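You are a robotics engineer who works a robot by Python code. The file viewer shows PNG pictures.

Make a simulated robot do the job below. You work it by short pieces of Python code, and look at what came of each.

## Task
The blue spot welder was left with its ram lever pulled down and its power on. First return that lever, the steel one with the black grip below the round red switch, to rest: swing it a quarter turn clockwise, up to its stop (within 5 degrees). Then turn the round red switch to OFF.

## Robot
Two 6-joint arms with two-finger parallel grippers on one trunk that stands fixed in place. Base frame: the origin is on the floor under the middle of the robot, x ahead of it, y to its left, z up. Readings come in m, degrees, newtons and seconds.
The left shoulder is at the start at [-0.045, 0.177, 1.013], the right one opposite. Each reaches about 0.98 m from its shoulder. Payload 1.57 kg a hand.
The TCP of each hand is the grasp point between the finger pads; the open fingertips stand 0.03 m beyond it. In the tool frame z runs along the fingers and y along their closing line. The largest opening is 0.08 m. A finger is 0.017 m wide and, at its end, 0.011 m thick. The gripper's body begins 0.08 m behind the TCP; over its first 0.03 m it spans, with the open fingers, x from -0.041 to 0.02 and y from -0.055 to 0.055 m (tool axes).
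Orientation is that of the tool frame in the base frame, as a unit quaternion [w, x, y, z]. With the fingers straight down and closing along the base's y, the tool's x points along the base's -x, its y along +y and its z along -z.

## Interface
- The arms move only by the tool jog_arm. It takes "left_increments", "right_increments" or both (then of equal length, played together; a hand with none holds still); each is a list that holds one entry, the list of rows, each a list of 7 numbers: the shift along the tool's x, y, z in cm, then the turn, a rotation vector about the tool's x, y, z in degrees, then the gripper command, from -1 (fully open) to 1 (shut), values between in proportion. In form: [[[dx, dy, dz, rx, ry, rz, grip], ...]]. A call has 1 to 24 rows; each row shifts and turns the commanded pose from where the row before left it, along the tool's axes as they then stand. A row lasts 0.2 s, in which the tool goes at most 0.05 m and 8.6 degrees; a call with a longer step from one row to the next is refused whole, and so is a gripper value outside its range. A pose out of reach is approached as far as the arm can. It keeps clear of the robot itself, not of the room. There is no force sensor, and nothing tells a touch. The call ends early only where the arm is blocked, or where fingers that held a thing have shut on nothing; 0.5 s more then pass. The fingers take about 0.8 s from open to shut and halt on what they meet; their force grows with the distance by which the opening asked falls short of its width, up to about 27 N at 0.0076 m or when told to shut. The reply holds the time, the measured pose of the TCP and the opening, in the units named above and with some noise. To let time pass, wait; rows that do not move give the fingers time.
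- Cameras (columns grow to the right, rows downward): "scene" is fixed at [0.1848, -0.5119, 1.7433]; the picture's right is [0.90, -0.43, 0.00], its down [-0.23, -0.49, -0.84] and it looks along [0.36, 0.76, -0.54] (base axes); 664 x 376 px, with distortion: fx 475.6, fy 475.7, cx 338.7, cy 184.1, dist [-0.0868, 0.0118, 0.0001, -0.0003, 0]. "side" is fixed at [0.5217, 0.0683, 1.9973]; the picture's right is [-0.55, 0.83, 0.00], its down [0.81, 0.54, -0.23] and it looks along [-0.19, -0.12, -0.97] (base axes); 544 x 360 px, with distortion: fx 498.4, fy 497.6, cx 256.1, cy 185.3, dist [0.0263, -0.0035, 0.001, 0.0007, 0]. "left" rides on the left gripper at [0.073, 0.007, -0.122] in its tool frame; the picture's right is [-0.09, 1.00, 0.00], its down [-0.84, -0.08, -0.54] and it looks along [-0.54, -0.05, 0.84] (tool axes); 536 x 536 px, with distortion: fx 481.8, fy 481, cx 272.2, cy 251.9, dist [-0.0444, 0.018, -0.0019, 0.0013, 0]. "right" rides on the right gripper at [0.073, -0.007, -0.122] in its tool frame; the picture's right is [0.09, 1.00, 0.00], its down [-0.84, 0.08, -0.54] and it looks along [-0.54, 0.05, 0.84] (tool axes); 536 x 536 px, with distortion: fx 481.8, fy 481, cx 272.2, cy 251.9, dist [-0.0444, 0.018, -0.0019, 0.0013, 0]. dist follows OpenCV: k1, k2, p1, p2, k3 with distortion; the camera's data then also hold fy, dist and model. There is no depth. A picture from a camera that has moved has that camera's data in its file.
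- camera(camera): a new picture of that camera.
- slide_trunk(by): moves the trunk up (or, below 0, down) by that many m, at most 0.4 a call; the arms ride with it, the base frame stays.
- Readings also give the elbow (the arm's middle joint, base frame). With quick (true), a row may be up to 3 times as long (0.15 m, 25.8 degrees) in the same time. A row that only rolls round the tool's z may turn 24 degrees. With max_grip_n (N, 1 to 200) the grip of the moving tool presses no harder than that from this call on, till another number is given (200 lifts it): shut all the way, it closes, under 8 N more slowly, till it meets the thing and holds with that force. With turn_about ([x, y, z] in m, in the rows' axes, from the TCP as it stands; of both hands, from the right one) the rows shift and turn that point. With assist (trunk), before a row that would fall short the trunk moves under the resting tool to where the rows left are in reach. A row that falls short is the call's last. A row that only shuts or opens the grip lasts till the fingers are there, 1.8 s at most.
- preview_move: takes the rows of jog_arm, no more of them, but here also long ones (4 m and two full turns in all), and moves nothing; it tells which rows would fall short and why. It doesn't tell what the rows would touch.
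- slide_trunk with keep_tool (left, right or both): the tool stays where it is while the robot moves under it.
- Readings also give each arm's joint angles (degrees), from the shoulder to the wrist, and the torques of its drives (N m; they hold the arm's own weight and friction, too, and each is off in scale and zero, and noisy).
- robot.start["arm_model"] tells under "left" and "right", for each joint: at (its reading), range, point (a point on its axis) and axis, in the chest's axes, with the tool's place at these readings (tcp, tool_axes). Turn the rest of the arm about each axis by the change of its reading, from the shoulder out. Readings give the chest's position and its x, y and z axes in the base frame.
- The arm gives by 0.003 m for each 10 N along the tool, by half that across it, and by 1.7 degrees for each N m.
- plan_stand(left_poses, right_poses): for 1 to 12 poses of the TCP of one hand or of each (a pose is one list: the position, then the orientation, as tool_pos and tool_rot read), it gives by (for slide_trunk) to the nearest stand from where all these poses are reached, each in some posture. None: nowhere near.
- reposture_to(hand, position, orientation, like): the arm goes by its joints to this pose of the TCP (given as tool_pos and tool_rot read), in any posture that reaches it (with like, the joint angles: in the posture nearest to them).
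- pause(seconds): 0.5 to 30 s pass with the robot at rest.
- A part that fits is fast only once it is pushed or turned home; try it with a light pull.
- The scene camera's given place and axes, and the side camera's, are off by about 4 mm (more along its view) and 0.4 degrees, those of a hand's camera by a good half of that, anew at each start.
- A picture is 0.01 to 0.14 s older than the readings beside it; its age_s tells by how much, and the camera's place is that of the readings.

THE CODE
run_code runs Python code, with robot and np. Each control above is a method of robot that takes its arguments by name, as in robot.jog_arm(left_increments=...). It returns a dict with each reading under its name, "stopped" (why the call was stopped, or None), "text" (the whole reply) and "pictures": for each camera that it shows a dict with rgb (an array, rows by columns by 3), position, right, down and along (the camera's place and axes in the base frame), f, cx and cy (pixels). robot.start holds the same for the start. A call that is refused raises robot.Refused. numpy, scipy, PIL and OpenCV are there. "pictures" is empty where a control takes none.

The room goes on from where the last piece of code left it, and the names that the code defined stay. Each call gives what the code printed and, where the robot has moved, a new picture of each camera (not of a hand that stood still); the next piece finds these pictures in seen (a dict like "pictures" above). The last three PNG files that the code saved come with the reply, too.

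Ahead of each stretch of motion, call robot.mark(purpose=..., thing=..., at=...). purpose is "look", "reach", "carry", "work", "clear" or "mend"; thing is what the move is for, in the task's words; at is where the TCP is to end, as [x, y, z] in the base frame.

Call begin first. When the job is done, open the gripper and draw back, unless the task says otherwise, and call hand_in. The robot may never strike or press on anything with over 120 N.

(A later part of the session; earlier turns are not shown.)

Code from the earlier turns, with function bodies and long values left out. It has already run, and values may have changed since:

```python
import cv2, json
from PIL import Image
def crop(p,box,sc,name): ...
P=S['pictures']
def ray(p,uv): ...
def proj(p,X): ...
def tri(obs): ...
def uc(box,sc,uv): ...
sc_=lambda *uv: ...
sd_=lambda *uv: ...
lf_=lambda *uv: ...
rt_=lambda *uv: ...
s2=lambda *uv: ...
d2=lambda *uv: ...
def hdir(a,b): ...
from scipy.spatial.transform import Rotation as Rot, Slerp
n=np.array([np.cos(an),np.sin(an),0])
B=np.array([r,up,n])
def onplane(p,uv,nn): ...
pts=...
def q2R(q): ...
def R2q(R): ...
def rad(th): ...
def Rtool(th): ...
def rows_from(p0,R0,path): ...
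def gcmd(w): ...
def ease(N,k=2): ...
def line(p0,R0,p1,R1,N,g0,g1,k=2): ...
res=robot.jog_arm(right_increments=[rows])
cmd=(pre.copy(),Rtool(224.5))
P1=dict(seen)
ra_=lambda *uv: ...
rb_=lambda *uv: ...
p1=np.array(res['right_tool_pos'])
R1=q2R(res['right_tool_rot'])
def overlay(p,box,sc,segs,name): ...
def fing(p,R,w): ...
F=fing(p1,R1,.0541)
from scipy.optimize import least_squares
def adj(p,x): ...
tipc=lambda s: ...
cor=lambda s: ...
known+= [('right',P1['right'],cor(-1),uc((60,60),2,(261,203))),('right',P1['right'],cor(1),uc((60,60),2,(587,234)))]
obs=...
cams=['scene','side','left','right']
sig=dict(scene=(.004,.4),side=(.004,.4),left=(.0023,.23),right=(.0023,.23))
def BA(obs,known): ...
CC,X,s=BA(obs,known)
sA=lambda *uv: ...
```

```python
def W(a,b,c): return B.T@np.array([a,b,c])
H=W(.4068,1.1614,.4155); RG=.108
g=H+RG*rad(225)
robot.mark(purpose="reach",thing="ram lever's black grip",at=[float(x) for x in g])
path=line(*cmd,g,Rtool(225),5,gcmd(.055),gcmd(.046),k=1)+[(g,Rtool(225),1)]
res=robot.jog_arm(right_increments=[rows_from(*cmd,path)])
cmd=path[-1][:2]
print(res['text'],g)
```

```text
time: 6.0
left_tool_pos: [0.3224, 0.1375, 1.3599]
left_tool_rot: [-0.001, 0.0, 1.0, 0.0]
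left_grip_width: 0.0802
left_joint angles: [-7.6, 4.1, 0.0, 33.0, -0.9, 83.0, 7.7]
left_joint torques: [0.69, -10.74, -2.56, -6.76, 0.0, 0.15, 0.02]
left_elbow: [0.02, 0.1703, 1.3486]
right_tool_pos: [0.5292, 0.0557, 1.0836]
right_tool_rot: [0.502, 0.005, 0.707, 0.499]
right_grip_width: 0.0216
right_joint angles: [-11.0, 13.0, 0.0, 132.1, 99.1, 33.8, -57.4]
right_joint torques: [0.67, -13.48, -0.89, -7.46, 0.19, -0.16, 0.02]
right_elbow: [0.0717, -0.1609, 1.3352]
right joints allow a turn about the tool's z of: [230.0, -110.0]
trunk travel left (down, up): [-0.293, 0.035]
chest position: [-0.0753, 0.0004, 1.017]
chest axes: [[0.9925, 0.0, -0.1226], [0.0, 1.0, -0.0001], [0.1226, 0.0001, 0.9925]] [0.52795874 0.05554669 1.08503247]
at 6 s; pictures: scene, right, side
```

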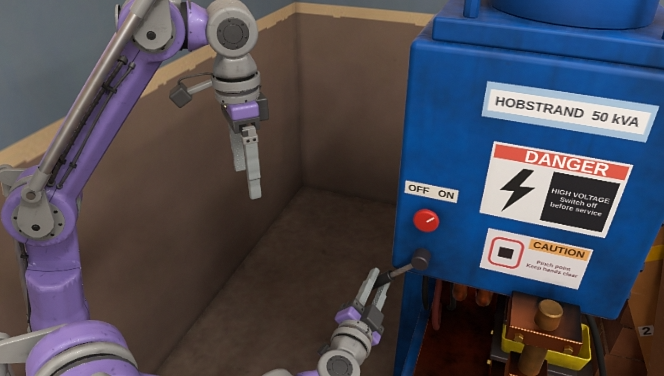

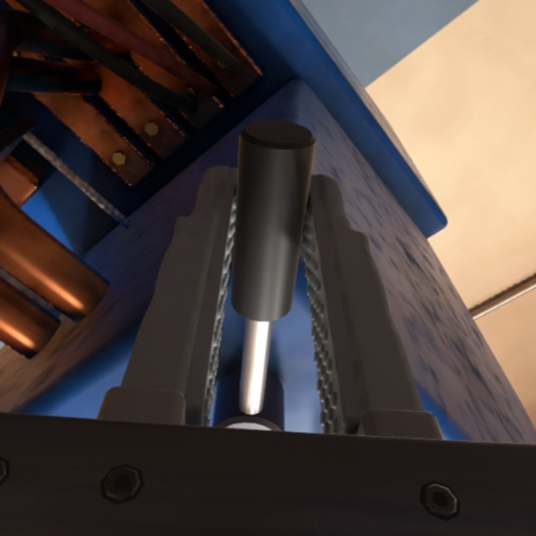

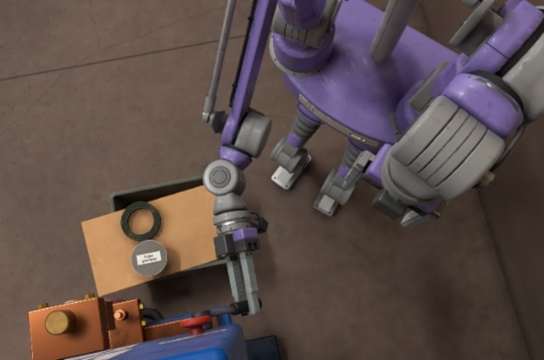

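```python
res_grip=res
path=[(H+RG*rad(225-90*s),Rtool(225-90*s),1) for s in ease(17)]
robot.mark(purpose="work",thing="ram lever",at=[float(x) for x in path[-1][0]])
res=robot.jog_arm(right_increments=[rows_from(*cmd,path)])
cmd=path[-1][:2]
def state(res,C=H):
    p=np.array(res['right_tool_pos']);R=q2R(res['right_tool_rot']);d=B@(p-C);x=B@R[:,0]
    print('err tool mm',np.round(cmd[1].T@(p-cmd[0])*1000,1),'rot err',np.round(np.degrees(Rot.from_matrix(cmd[1].T@R).as_rotvec()),2),'ang',np.degrees(np.arctan2(d[1],d[0]))%360,'rad',np.hypot(d[0],d[1]),'roll',np.degrees(np.arctan2(x[1],x[0]))%360)
print(res['stopped'],res['text']);state(res)
```

```text
None time: 9.8
left_tool_pos: [0.3233, 0.1379, 1.3598]
left_tool_rot: [-0.001, 0.0, 1.0, 0.0]
left_grip_width: 0.0802
left_joint angles: [-7.6, 4.2, 0.0, 32.8, -0.9, 83.0, 7.7]
left_joint torques: [0.82, -10.57, -1.91, -6.63, 0.01, 0.12, 0.01]
left_elbow: [0.02, 0.1703, 1.3486]
right_tool_pos: [0.5285, 0.055, 1.2367]
right_tool_rot: [0.007, 0.502, 0.5, 0.706]
right_grip_width: 0.0216
right_joint angles: [-11.5, -2.7, 0.0, 102.5, 98.7, 33.4, 32.4]
right_joint torques: [0.48, -11.72, -0.77, -12.98, 1.73, 0.35, 0.22]
right_elbow: [-0.0202, -0.1788, 1.357]
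right joints allow a turn about the tool's z of: [140.0, -200.0]
trunk travel left (down, up): [-0.293, 0.035]
chest position: [-0.0747, 0.0007, 1.0169]
chest axes: [[0.9923, 0.0, -0.1235], [0.0, 1.0, -0.0004], [0.1235, 0.0004, 0.9923]]
err tool mm [-1.3 -0.2  0. ] rot err [ 0.01 -0.27 -0.45] ang 135.11323667285097 rad 0.10670136904236359 roll 135.4534233977816
at 10 s; pictures: scene, right, side
```

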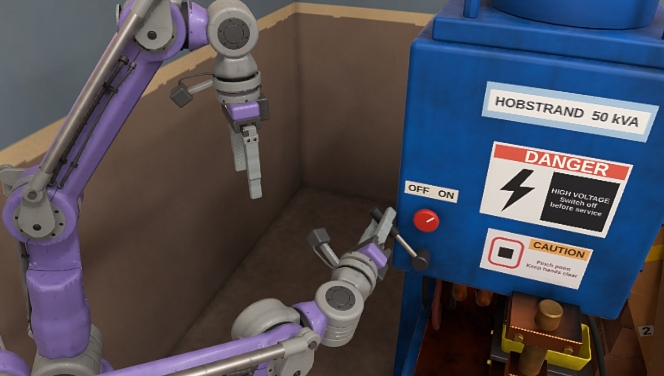

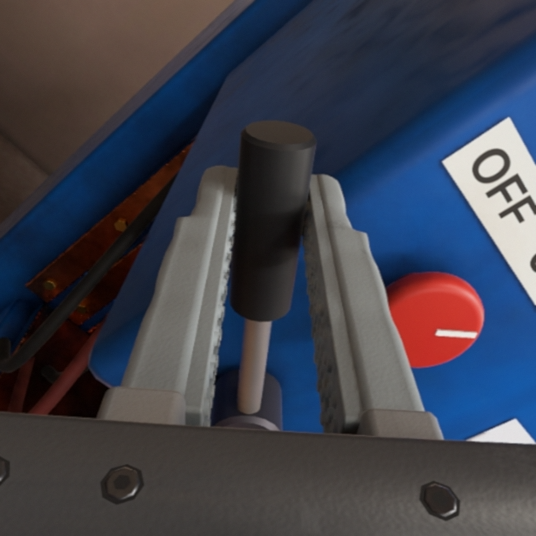

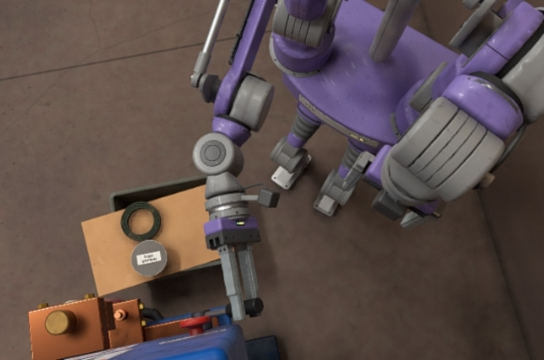

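```python
P2=dict(seen)
path=[(H+RG*rad(t),Rtool(t),1) for t in (134,133)]
robot.mark(purpose="work",thing="ram lever",at=[float(x) for x in path[-1][0]])
res=robot.jog_arm(right_increments=[rows_from(*cmd,path)])
cmd=path[-1][:2]
print(res['stopped'],res['text']);state(res)
```

```text
None time: 10.5
left_tool_pos: [0.3228, 0.1397, 1.3597]
left_tool_rot: [-0.001, 0.0, 1.0, 0.0]
left_grip_width: 0.0802
left_joint angles: [-7.6, 4.3, 0.0, 32.7, -0.9, 83.0, 7.7]
left_joint torques: [0.62, -10.53, -1.94, -6.91, -0.04, 0.15, 0.01]
left_elbow: [0.02, 0.1703, 1.3486]
right_tool_pos: [0.5286, 0.055, 1.2369]
right_tool_rot: [-0.004, 0.507, 0.498, 0.703]
right_grip_width: 0.0217
right_joint angles: [-11.2, -2.7, 0.0, 102.2, 97.8, 34.0, 34.3]
right_joint torques: [4.02, -9.68, -0.78, -18.37, 3.91, -0.6, 0.5]
right_elbow: [-0.0191, -0.182, 1.3553]
right joints allow a turn about the tool's z of: [130.0, -200.0]
trunk travel left (down, up): [-0.293, 0.035]
chest position: [-0.074, 0.0005, 1.0167]
chest axes: [[0.9923, -0.0001, -0.1235], [0.0, 1.0, -0.0007], [0.1235, 0.0007, 0.9923]]
err tool mm [-1.3 -3.7  0.1] rot err [ 0.65 -0.23 -1.16] ang 135.01067460290537 rad 0.10679302209650993 roll 134.16391256800298
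at 10 s; pictures: scene, side
```

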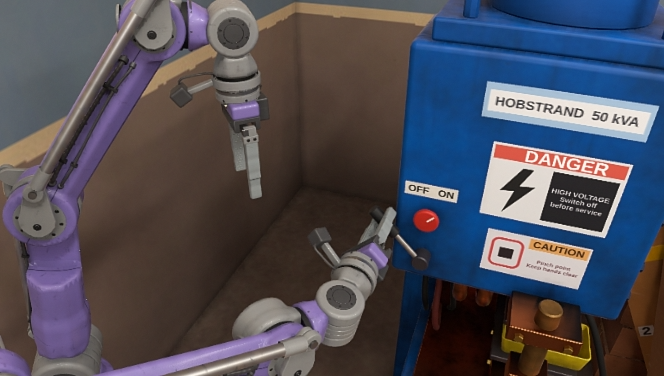

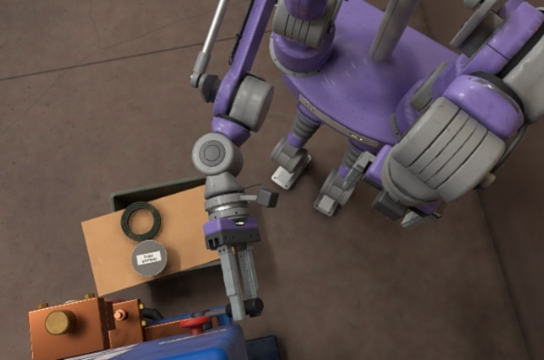

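```python
def circ(c,rr): return [c+rr*rad(t) for t in range(0,361,10)]
sw=X['sw']
segs=[circ(sw,.019),circ(sw+.004*n,.0225),circ(sw+.010*n,.0225),[sw,sw+.02*rad(45)]]
overlay(adj(P2['right'],CC['right']),(370,250,510,390),7,segs,'a.png')
overlay(adj(P1['right'],CC['right']),(290,350,410,450),7,segs,'b.png')
overlay(adj(P['side'],CC['side']),(160,290,240,350),11,segs,'c.png')
```

```text
at 10 s; pictures: a.png, b.png, c.png
```

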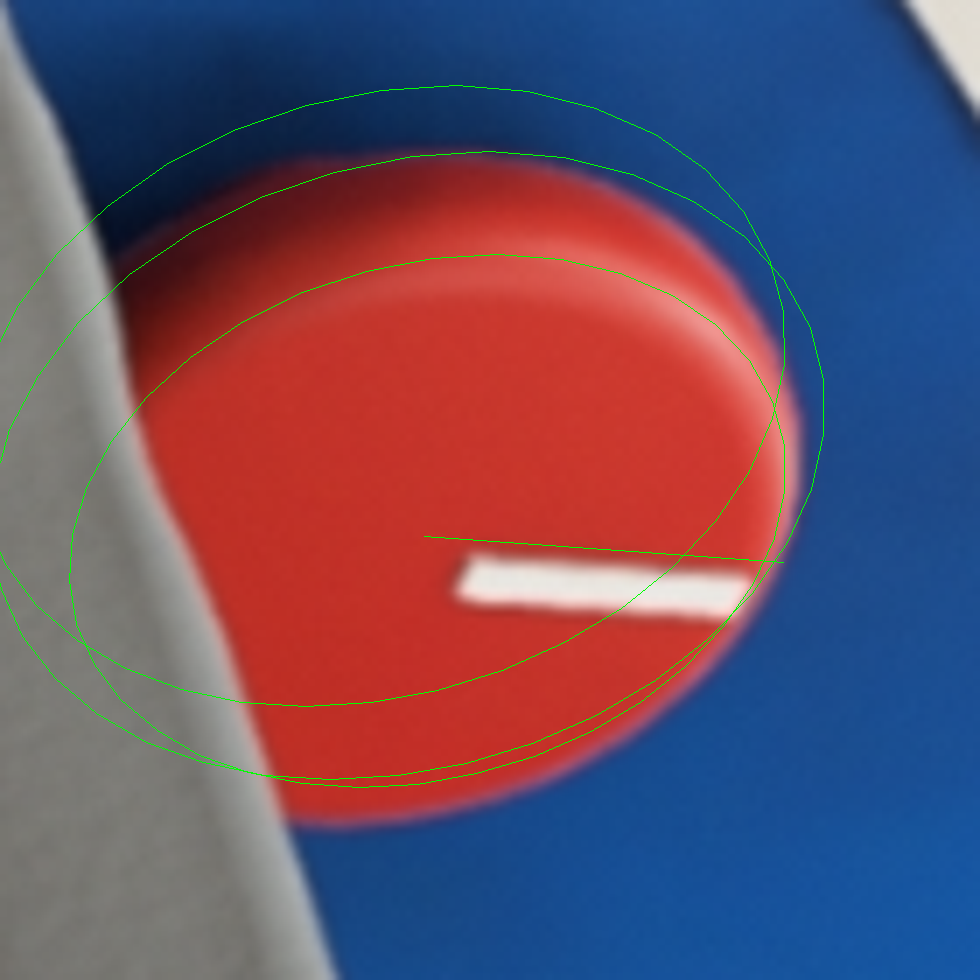

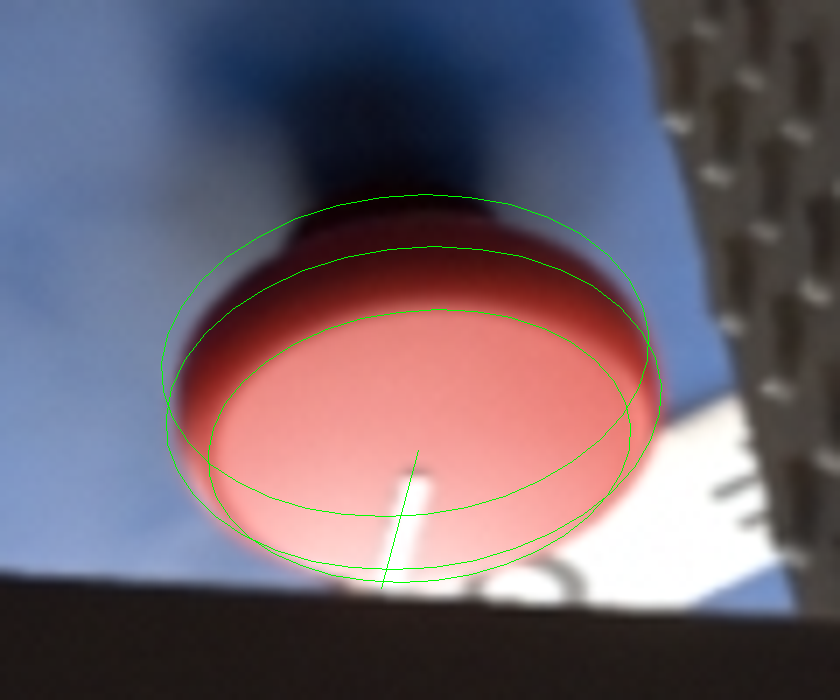

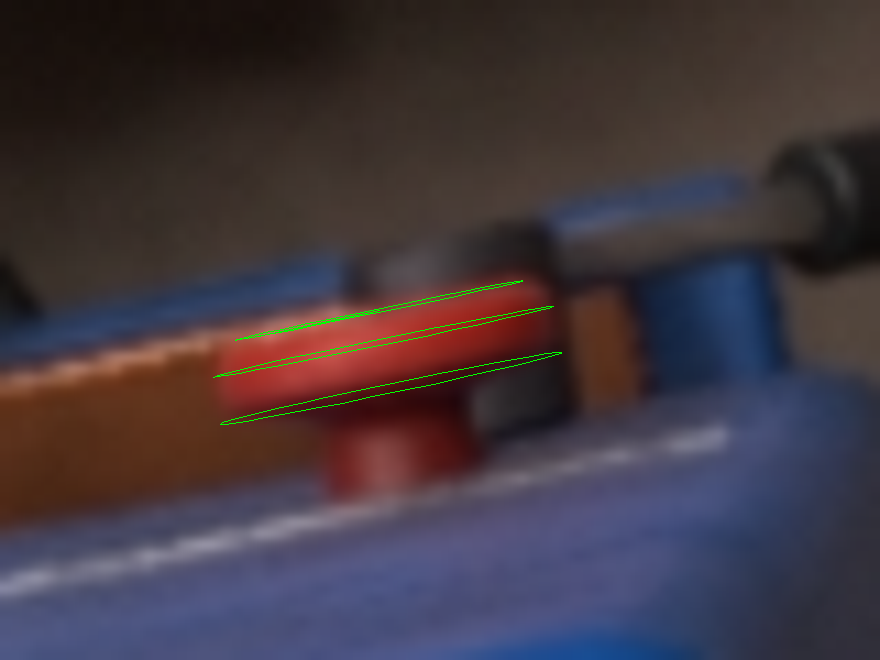

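```python
SW=W(.408,1.2512,.415)
go=gcmd(.062)
back=cmd[0]-0.042*n
robot.mark(purpose="clear",thing="ram lever",at=[float(x) for x in back])
path=[(*cmd,go)]+line(*cmd,back,cmd[1],3,go,go,k=1)
res=robot.jog_arm(right_increments=[rows_from(*cmd,path)]);cmd=path[-1][:2]
print(res['stopped'],res['right_grip_width']);state(res)
if res['stopped'] is None:
    robot.mark(purpose="reach",thing="round red switch",at=[float(x) for x in SW])
    path=line(*cmd,SW-0.036*n,Rtool(135),5,go,go,k=1)
    res=robot.jog_arm(right_increments=[rows_from(*cmd,path)]);cmd=path[-1][:2]
    print(res['stopped'],res['text']);state(res)
```

```text
None 0.0617
err tool mm [-1.   0.7  0.1] rot err [-0.23 -0.17  0.08] ang 132.641920579028 rad 0.10698725287446238 roll 132.91791585428174
None time: 13.5
left_tool_pos: [0.3228, 0.1373, 1.3602]
left_tool_rot: [-0.001, 0.0, 1.0, 0.0]
left_grip_width: 0.0802
left_joint angles: [-7.6, 4.1, 0.0, 33.0, -0.9, 83.0, 7.7]
left_joint torques: [0.44, -10.38, -2.56, -6.68, -0.03, 0.22, 0.01]
left_elbow: [0.02, 0.1703, 1.3486]
right_tool_pos: [0.5554, -0.025, 1.2505]
right_tool_rot: [0.001, 0.503, 0.497, 0.707]
right_grip_width: 0.0617
right_joint angles: [0.4, 0.0, 0.0, 99.5, 97.1, 45.3, 35.4]
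right_joint torques: [-0.29, -11.74, -0.9, -10.1, 0.58, 0.16, 0.04]
right_elbow: [-0.0018, -0.1726, 1.3522]
right joints allow a turn about the tool's z of: [130.0, -200.0]
trunk travel left (down, up): [-0.293, 0.035]
chest position: [-0.0746, 0.0, 1.016]
chest axes: [[0.9924, 0.0, -0.1229], [0.0, 1.0, 0.0], [0.1229, 0.0, 0.9924]]
err tool mm [ 0.1 -1.1 -0.4] rot err [0.06 0.05 0.26] ang 89.79662551649255 rad 0.08910056130336973 roll 134.7372522132197
at 13 s; pictures: scene, right, side
```

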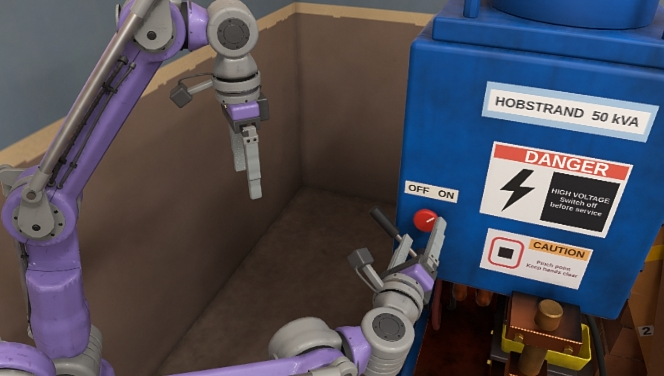

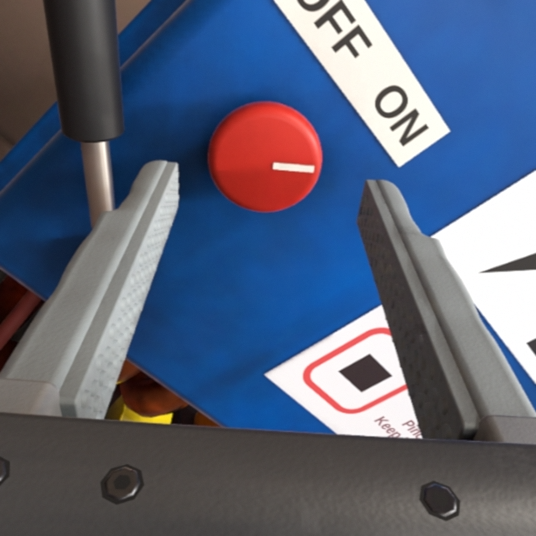

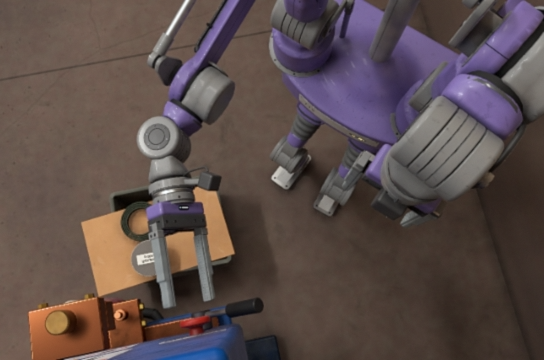

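```python
P3=dict(seen)
sw=W(.408,1.2512,.430)
segs=[circ(sw,.019),circ(sw+.003*n,.022),circ(sw+.007*n,.022),[sw,sw+.02*rad(45)]]
overlay(adj(P3['right'],CC['right']),(195,85,335,225),7,segs,'a.png')
pc=adj(P3['right'],CC['right'])
a=B@onplane(pc,(80,0),.4295);b=B@onplane(pc,(101.5,205),.4295);print(a,b,np.degrees(np.arctan2(*(a-b)[[1,0]])))
ps=adj(P3['scene'],CC['scene'])
print(B@tri([(pc,(451,131)),(ps,uc((350,170),7,(763,144)))])[0])
```

```text
[0.32610844 1.24241292 0.4295    ] [0.37804465 1.19008554 0.4295    ] 134.78504032929627
[0.45166981 1.31345887 0.45057678]
at 13 s; pictures: a.png
```

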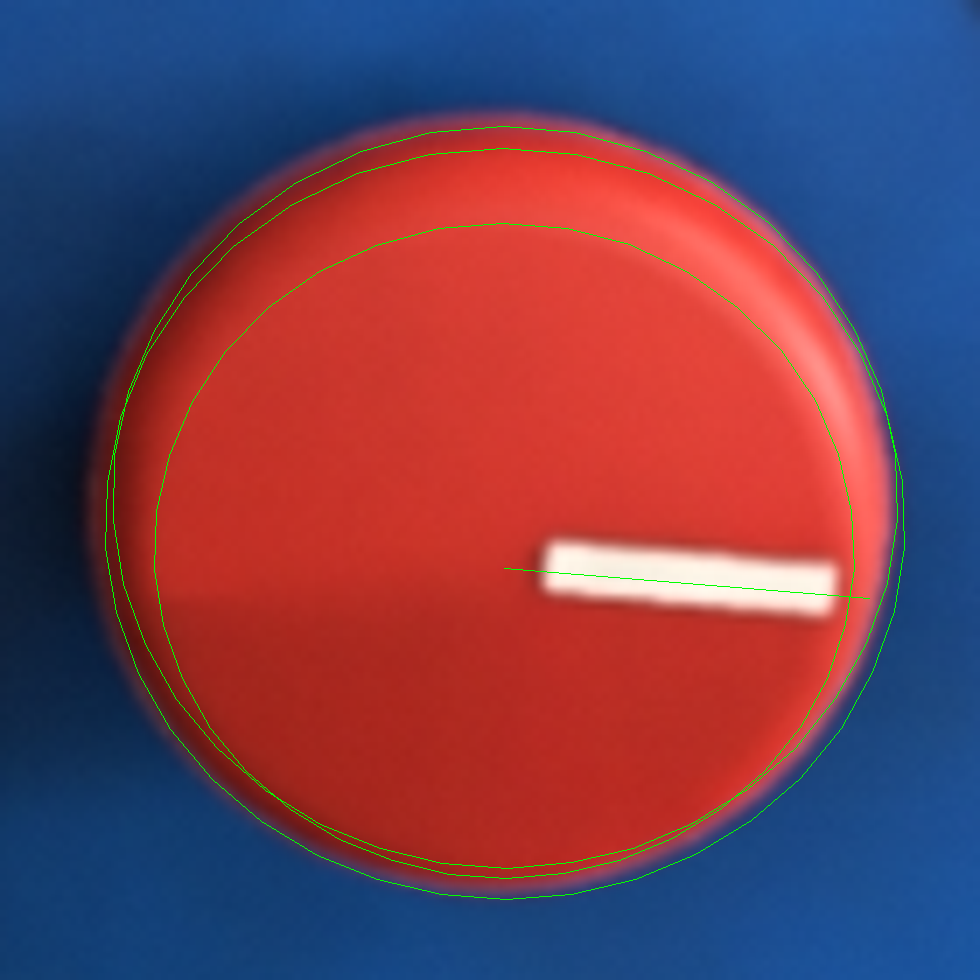

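```python
SW=W(.4073,1.2511,.4145)
robot.mark(purpose="reach",thing="round red switch",at=[float(x) for x in SW])
path=line(*cmd,SW,Rtool(135),4,go,go,k=1)+[(SW,Rtool(135),1)]
res=robot.jog_arm(right_increments=[rows_from(*cmd,path)]);cmd=path[-1][:2]
print(res['stopped'],res['text']);state(res)
```

```text
None time: 15.7
left_tool_pos: [0.3226, 0.1377, 1.3604]
left_tool_rot: [-0.001, 0.0, 1.0, 0.0]
left_grip_width: 0.0802
left_joint angles: [-7.6, 4.2, 0.0, 32.9, -0.9, 83.0, 7.7]
left_joint torques: [0.72, -11.24, -2.31, -6.52, -0.03, 0.21, 0.03]
left_elbow: [0.02, 0.1703, 1.3486]
right_tool_pos: [0.5802, 0.0024, 1.2498]
right_tool_rot: [0.003, 0.503, 0.497, 0.707]
right_grip_width: 0.0436
right_joint angles: [-3.0, 4.1, 0.0, 98.8, 97.3, 42.1, 34.7]
right_joint torques: [1.85, -11.98, -0.78, -12.88, 1.18, -0.31, 0.14]
right_elbow: [0.0221, -0.1741, 1.3508]
right joints allow a turn about the tool's z of: [130.0, -200.0]
trunk travel left (down, up): [-0.293, 0.035]
chest position: [-0.0748, 0.0002, 1.016]
chest axes: [[0.9924, 0.0, -0.1227], [0.0, 1.0, -0.0002], [0.1227, 0.0002, 0.9924]]
err tool mm [ 0.7 -2.6  1. ] rot err [-0.06 -0.07  0.1 ] ang 91.19516042815395 rad 0.08841923570725287 roll 134.8993105554767
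at 16 s; pictures: scene, right, side
```

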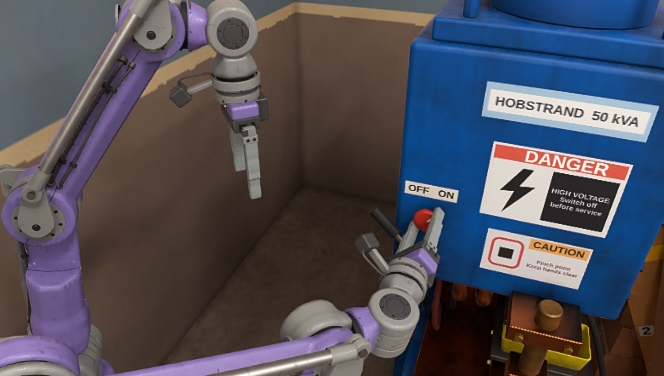

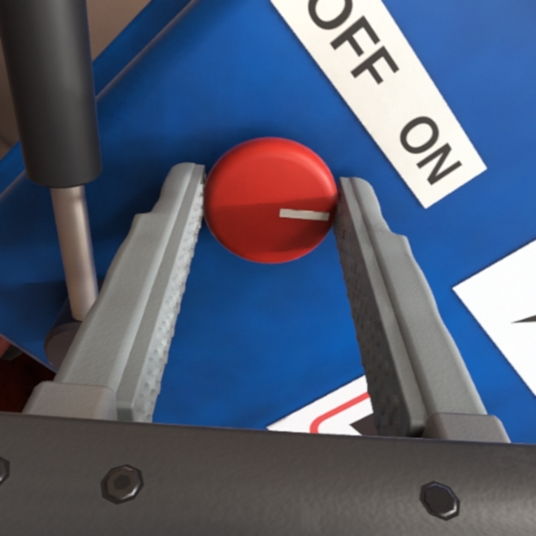

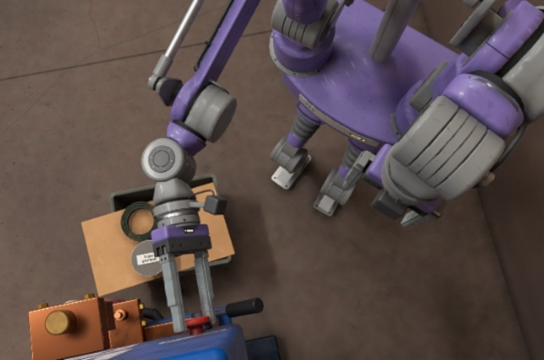

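```python
P4=dict(seen)
SW2=SW-0.0018*rad(45)
robot.mark(purpose="work",thing="round red switch",at=[float(x) for x in SW2])
path=[(SW+(SW2-SW)*min(1,(i+1)/2),Rtool(135+90*s),1) for i,s in enumerate(ease(13))]
res=robot.jog_arm(right_increments=[rows_from(*cmd,path)]);cmd=path[-1][:2]
print(res['stopped'],res['text']);state(res)
```

```text
None time: 18.6
left_tool_pos: [0.3222, 0.1376, 1.3603]
left_tool_rot: [-0.001, 0.0, 1.0, 0.0]
left_grip_width: 0.0802
left_joint angles: [-7.6, 4.2, 0.0, 32.9, -0.9, 83.0, 7.7]
left_joint torques: [0.79, -10.49, -1.99, -6.67, 0.04, 0.12, 0.07]
left_elbow: [0.02, 0.1703, 1.3486]
right_tool_pos: [0.5802, 0.0024, 1.2501]
right_tool_rot: [0.502, 0.003, 0.705, 0.501]
right_grip_width: 0.0436
right_joint angles: [-3.0, 4.2, 0.0, 99.2, 98.0, 42.2, -55.7]
right_joint torques: [0.76, -13.3, -0.86, -9.79, -0.01, -0.22, -0.03]
right_elbow: [0.0237, -0.1754, 1.3522]
right joints allow a turn about the tool's z of: [220.0, -110.0]
trunk travel left (down, up): [-0.293, 0.035]
chest position: [-0.075, 0.0002, 1.016]
chest axes: [[0.9925, 0.0, -0.1225], [0.0, 1.0, -0.0002], [0.1225, 0.0002, 0.9925]]
err tool mm [0.6 1.  1. ] rot err [-0.38 -0.1   0.19] ang 91.19111933844545 rad 0.0887191706625729 roll 224.81238587582388
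at 19 s; pictures: scene, right, side
```

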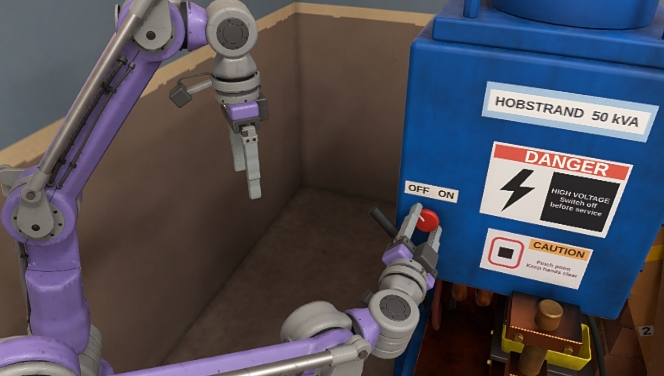

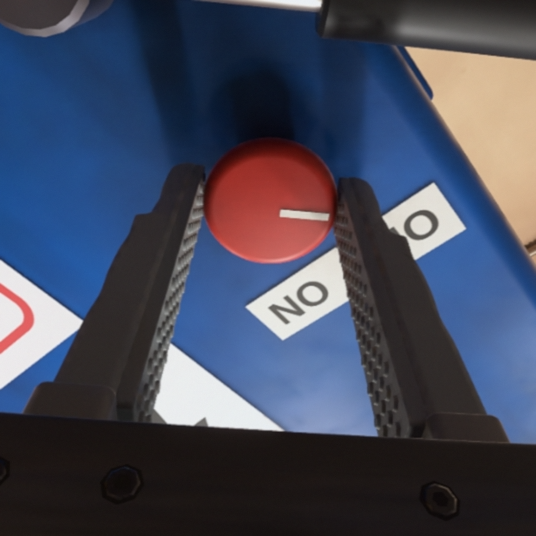

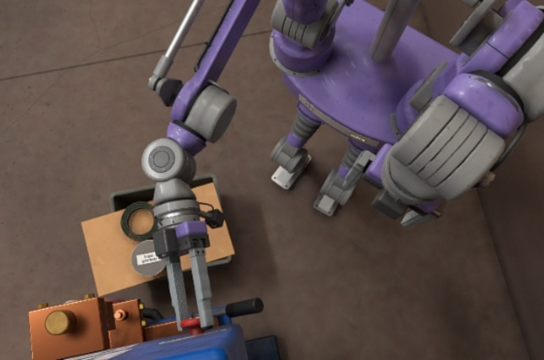

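```python
end=SW2-0.14*n
robot.mark(purpose="clear",thing="round red switch",at=[float(x) for x in end])
path=[(*cmd,-1)]+line(*cmd,end,cmd[1],6,-1,-1,k=1)
res=robot.jog_arm(right_increments=[rows_from(*cmd,path)]);cmd=path[-1][:2]
print(res['stopped'],res['text']);state(res)
```

```text
None time: 20.9
left_tool_pos: [0.3229, 0.1374, 1.3603]
left_tool_rot: [-0.001, 0.0, 1.0, 0.0]
left_grip_width: 0.0802
left_joint angles: [-7.6, 4.2, 0.0, 32.9, -0.9, 83.0, 7.7]
left_joint torques: [0.3, -11.5, -2.17, -6.25, -0.07, 0.15, 0.05]
left_elbow: [0.02, 0.1703, 1.3486]
right_tool_pos: [0.4813, -0.0988, 1.2495]
right_tool_rot: [0.501, 0.002, 0.708, 0.498]
right_grip_width: 0.0795
right_joint angles: [12.7, -11.3, 0.0, 100.2, 95.8, 57.6, -53.1]
right_joint torques: [0.32, -8.57, -0.85, -10.54, 0.69, 0.26, 0.08]
right_elbow: [-0.0664, -0.165, 1.3555]
right joints allow a turn about the tool's z of: [220.0, -120.0]
trunk travel left (down, up): [-0.293, 0.035]
chest position: [-0.0745, 0.0, 1.016]
chest axes: [[0.9924, 0.0, -0.1229], [0.0, 1.0, 0.0], [0.1229, 0.0, 0.9924]]
err tool mm [-1.  -1.5 -0.5] rot err [-0.03  0.21 -0.01] ang 89.33877149214034 rad 0.08810586715940641 roll 225.01044182277133
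at 21 s; pictures: scene, right, side
```

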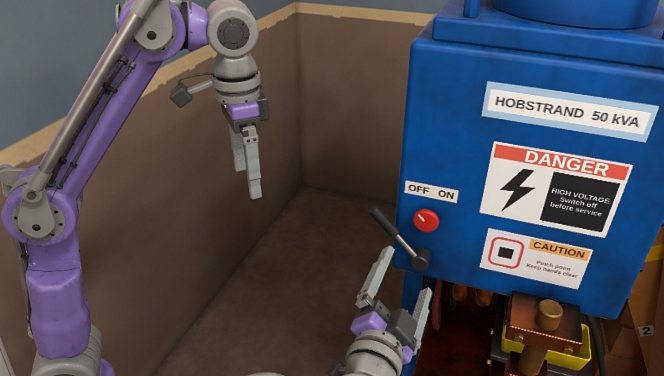

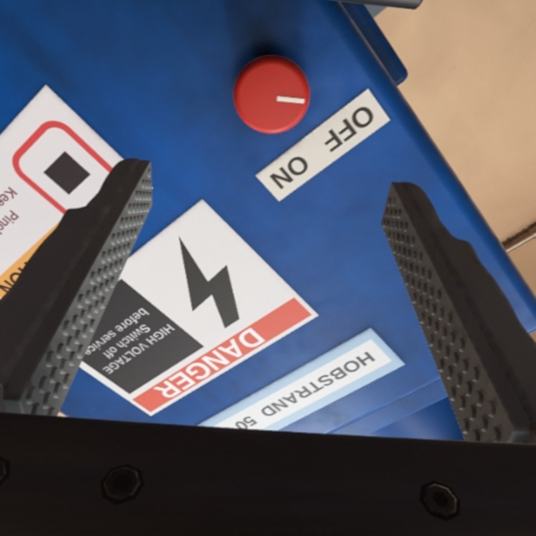

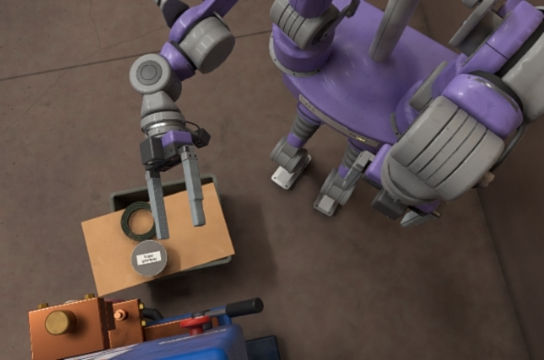

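```python
Hc=W(.4066,1.1614,.4295)
segs=[[Hc,Hc+.15*rad(t)] for t in(130,135,140)]
overlay(adj(seen['scene'],CC['scene']),(350,170,470,290),8,segs,'a.png')
pc=adj(seen['right'],CC['right'])
a=B@onplane(pc,(277,99),.43);b=B@onplane(pc,(304,101),.43);print('pointer',np.degrees(np.arctan2(*(b-a)[[1,0]])))
```

```text
pointer 136.063487622445
at 21 s; pictures: a.png
```

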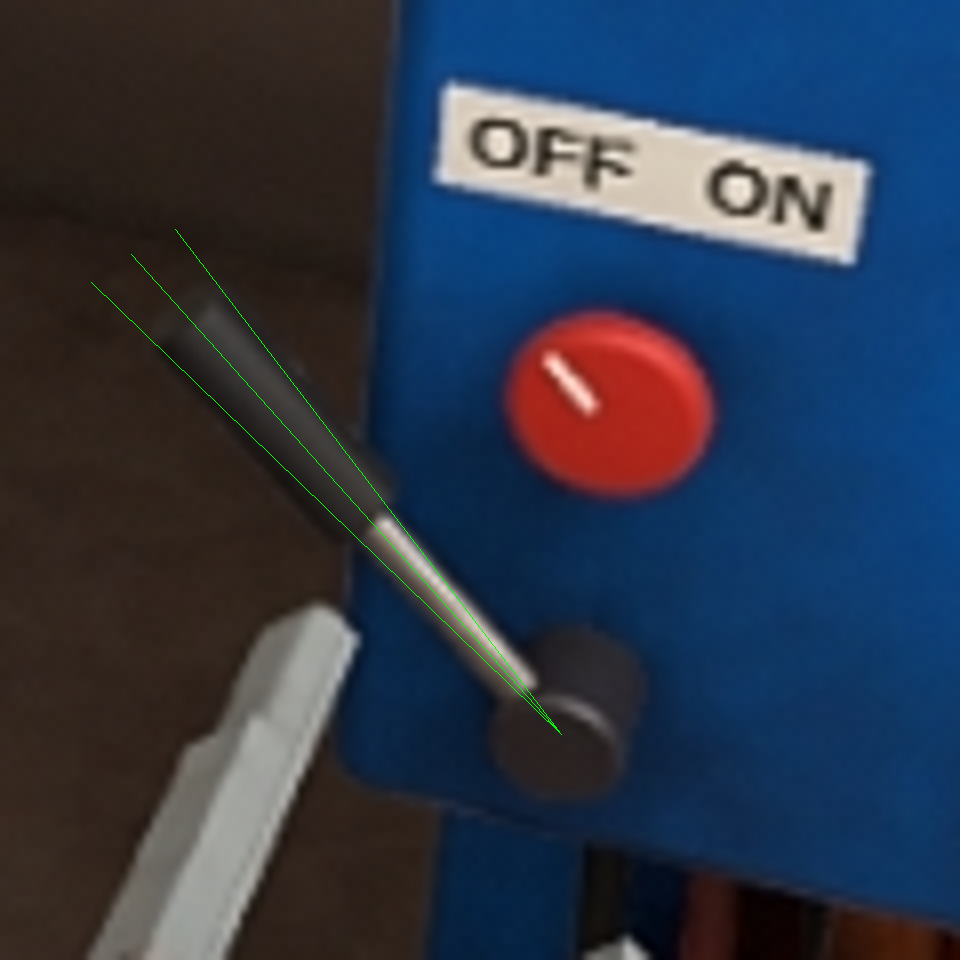

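Request:
hand_in()

```text
Handed in.
```

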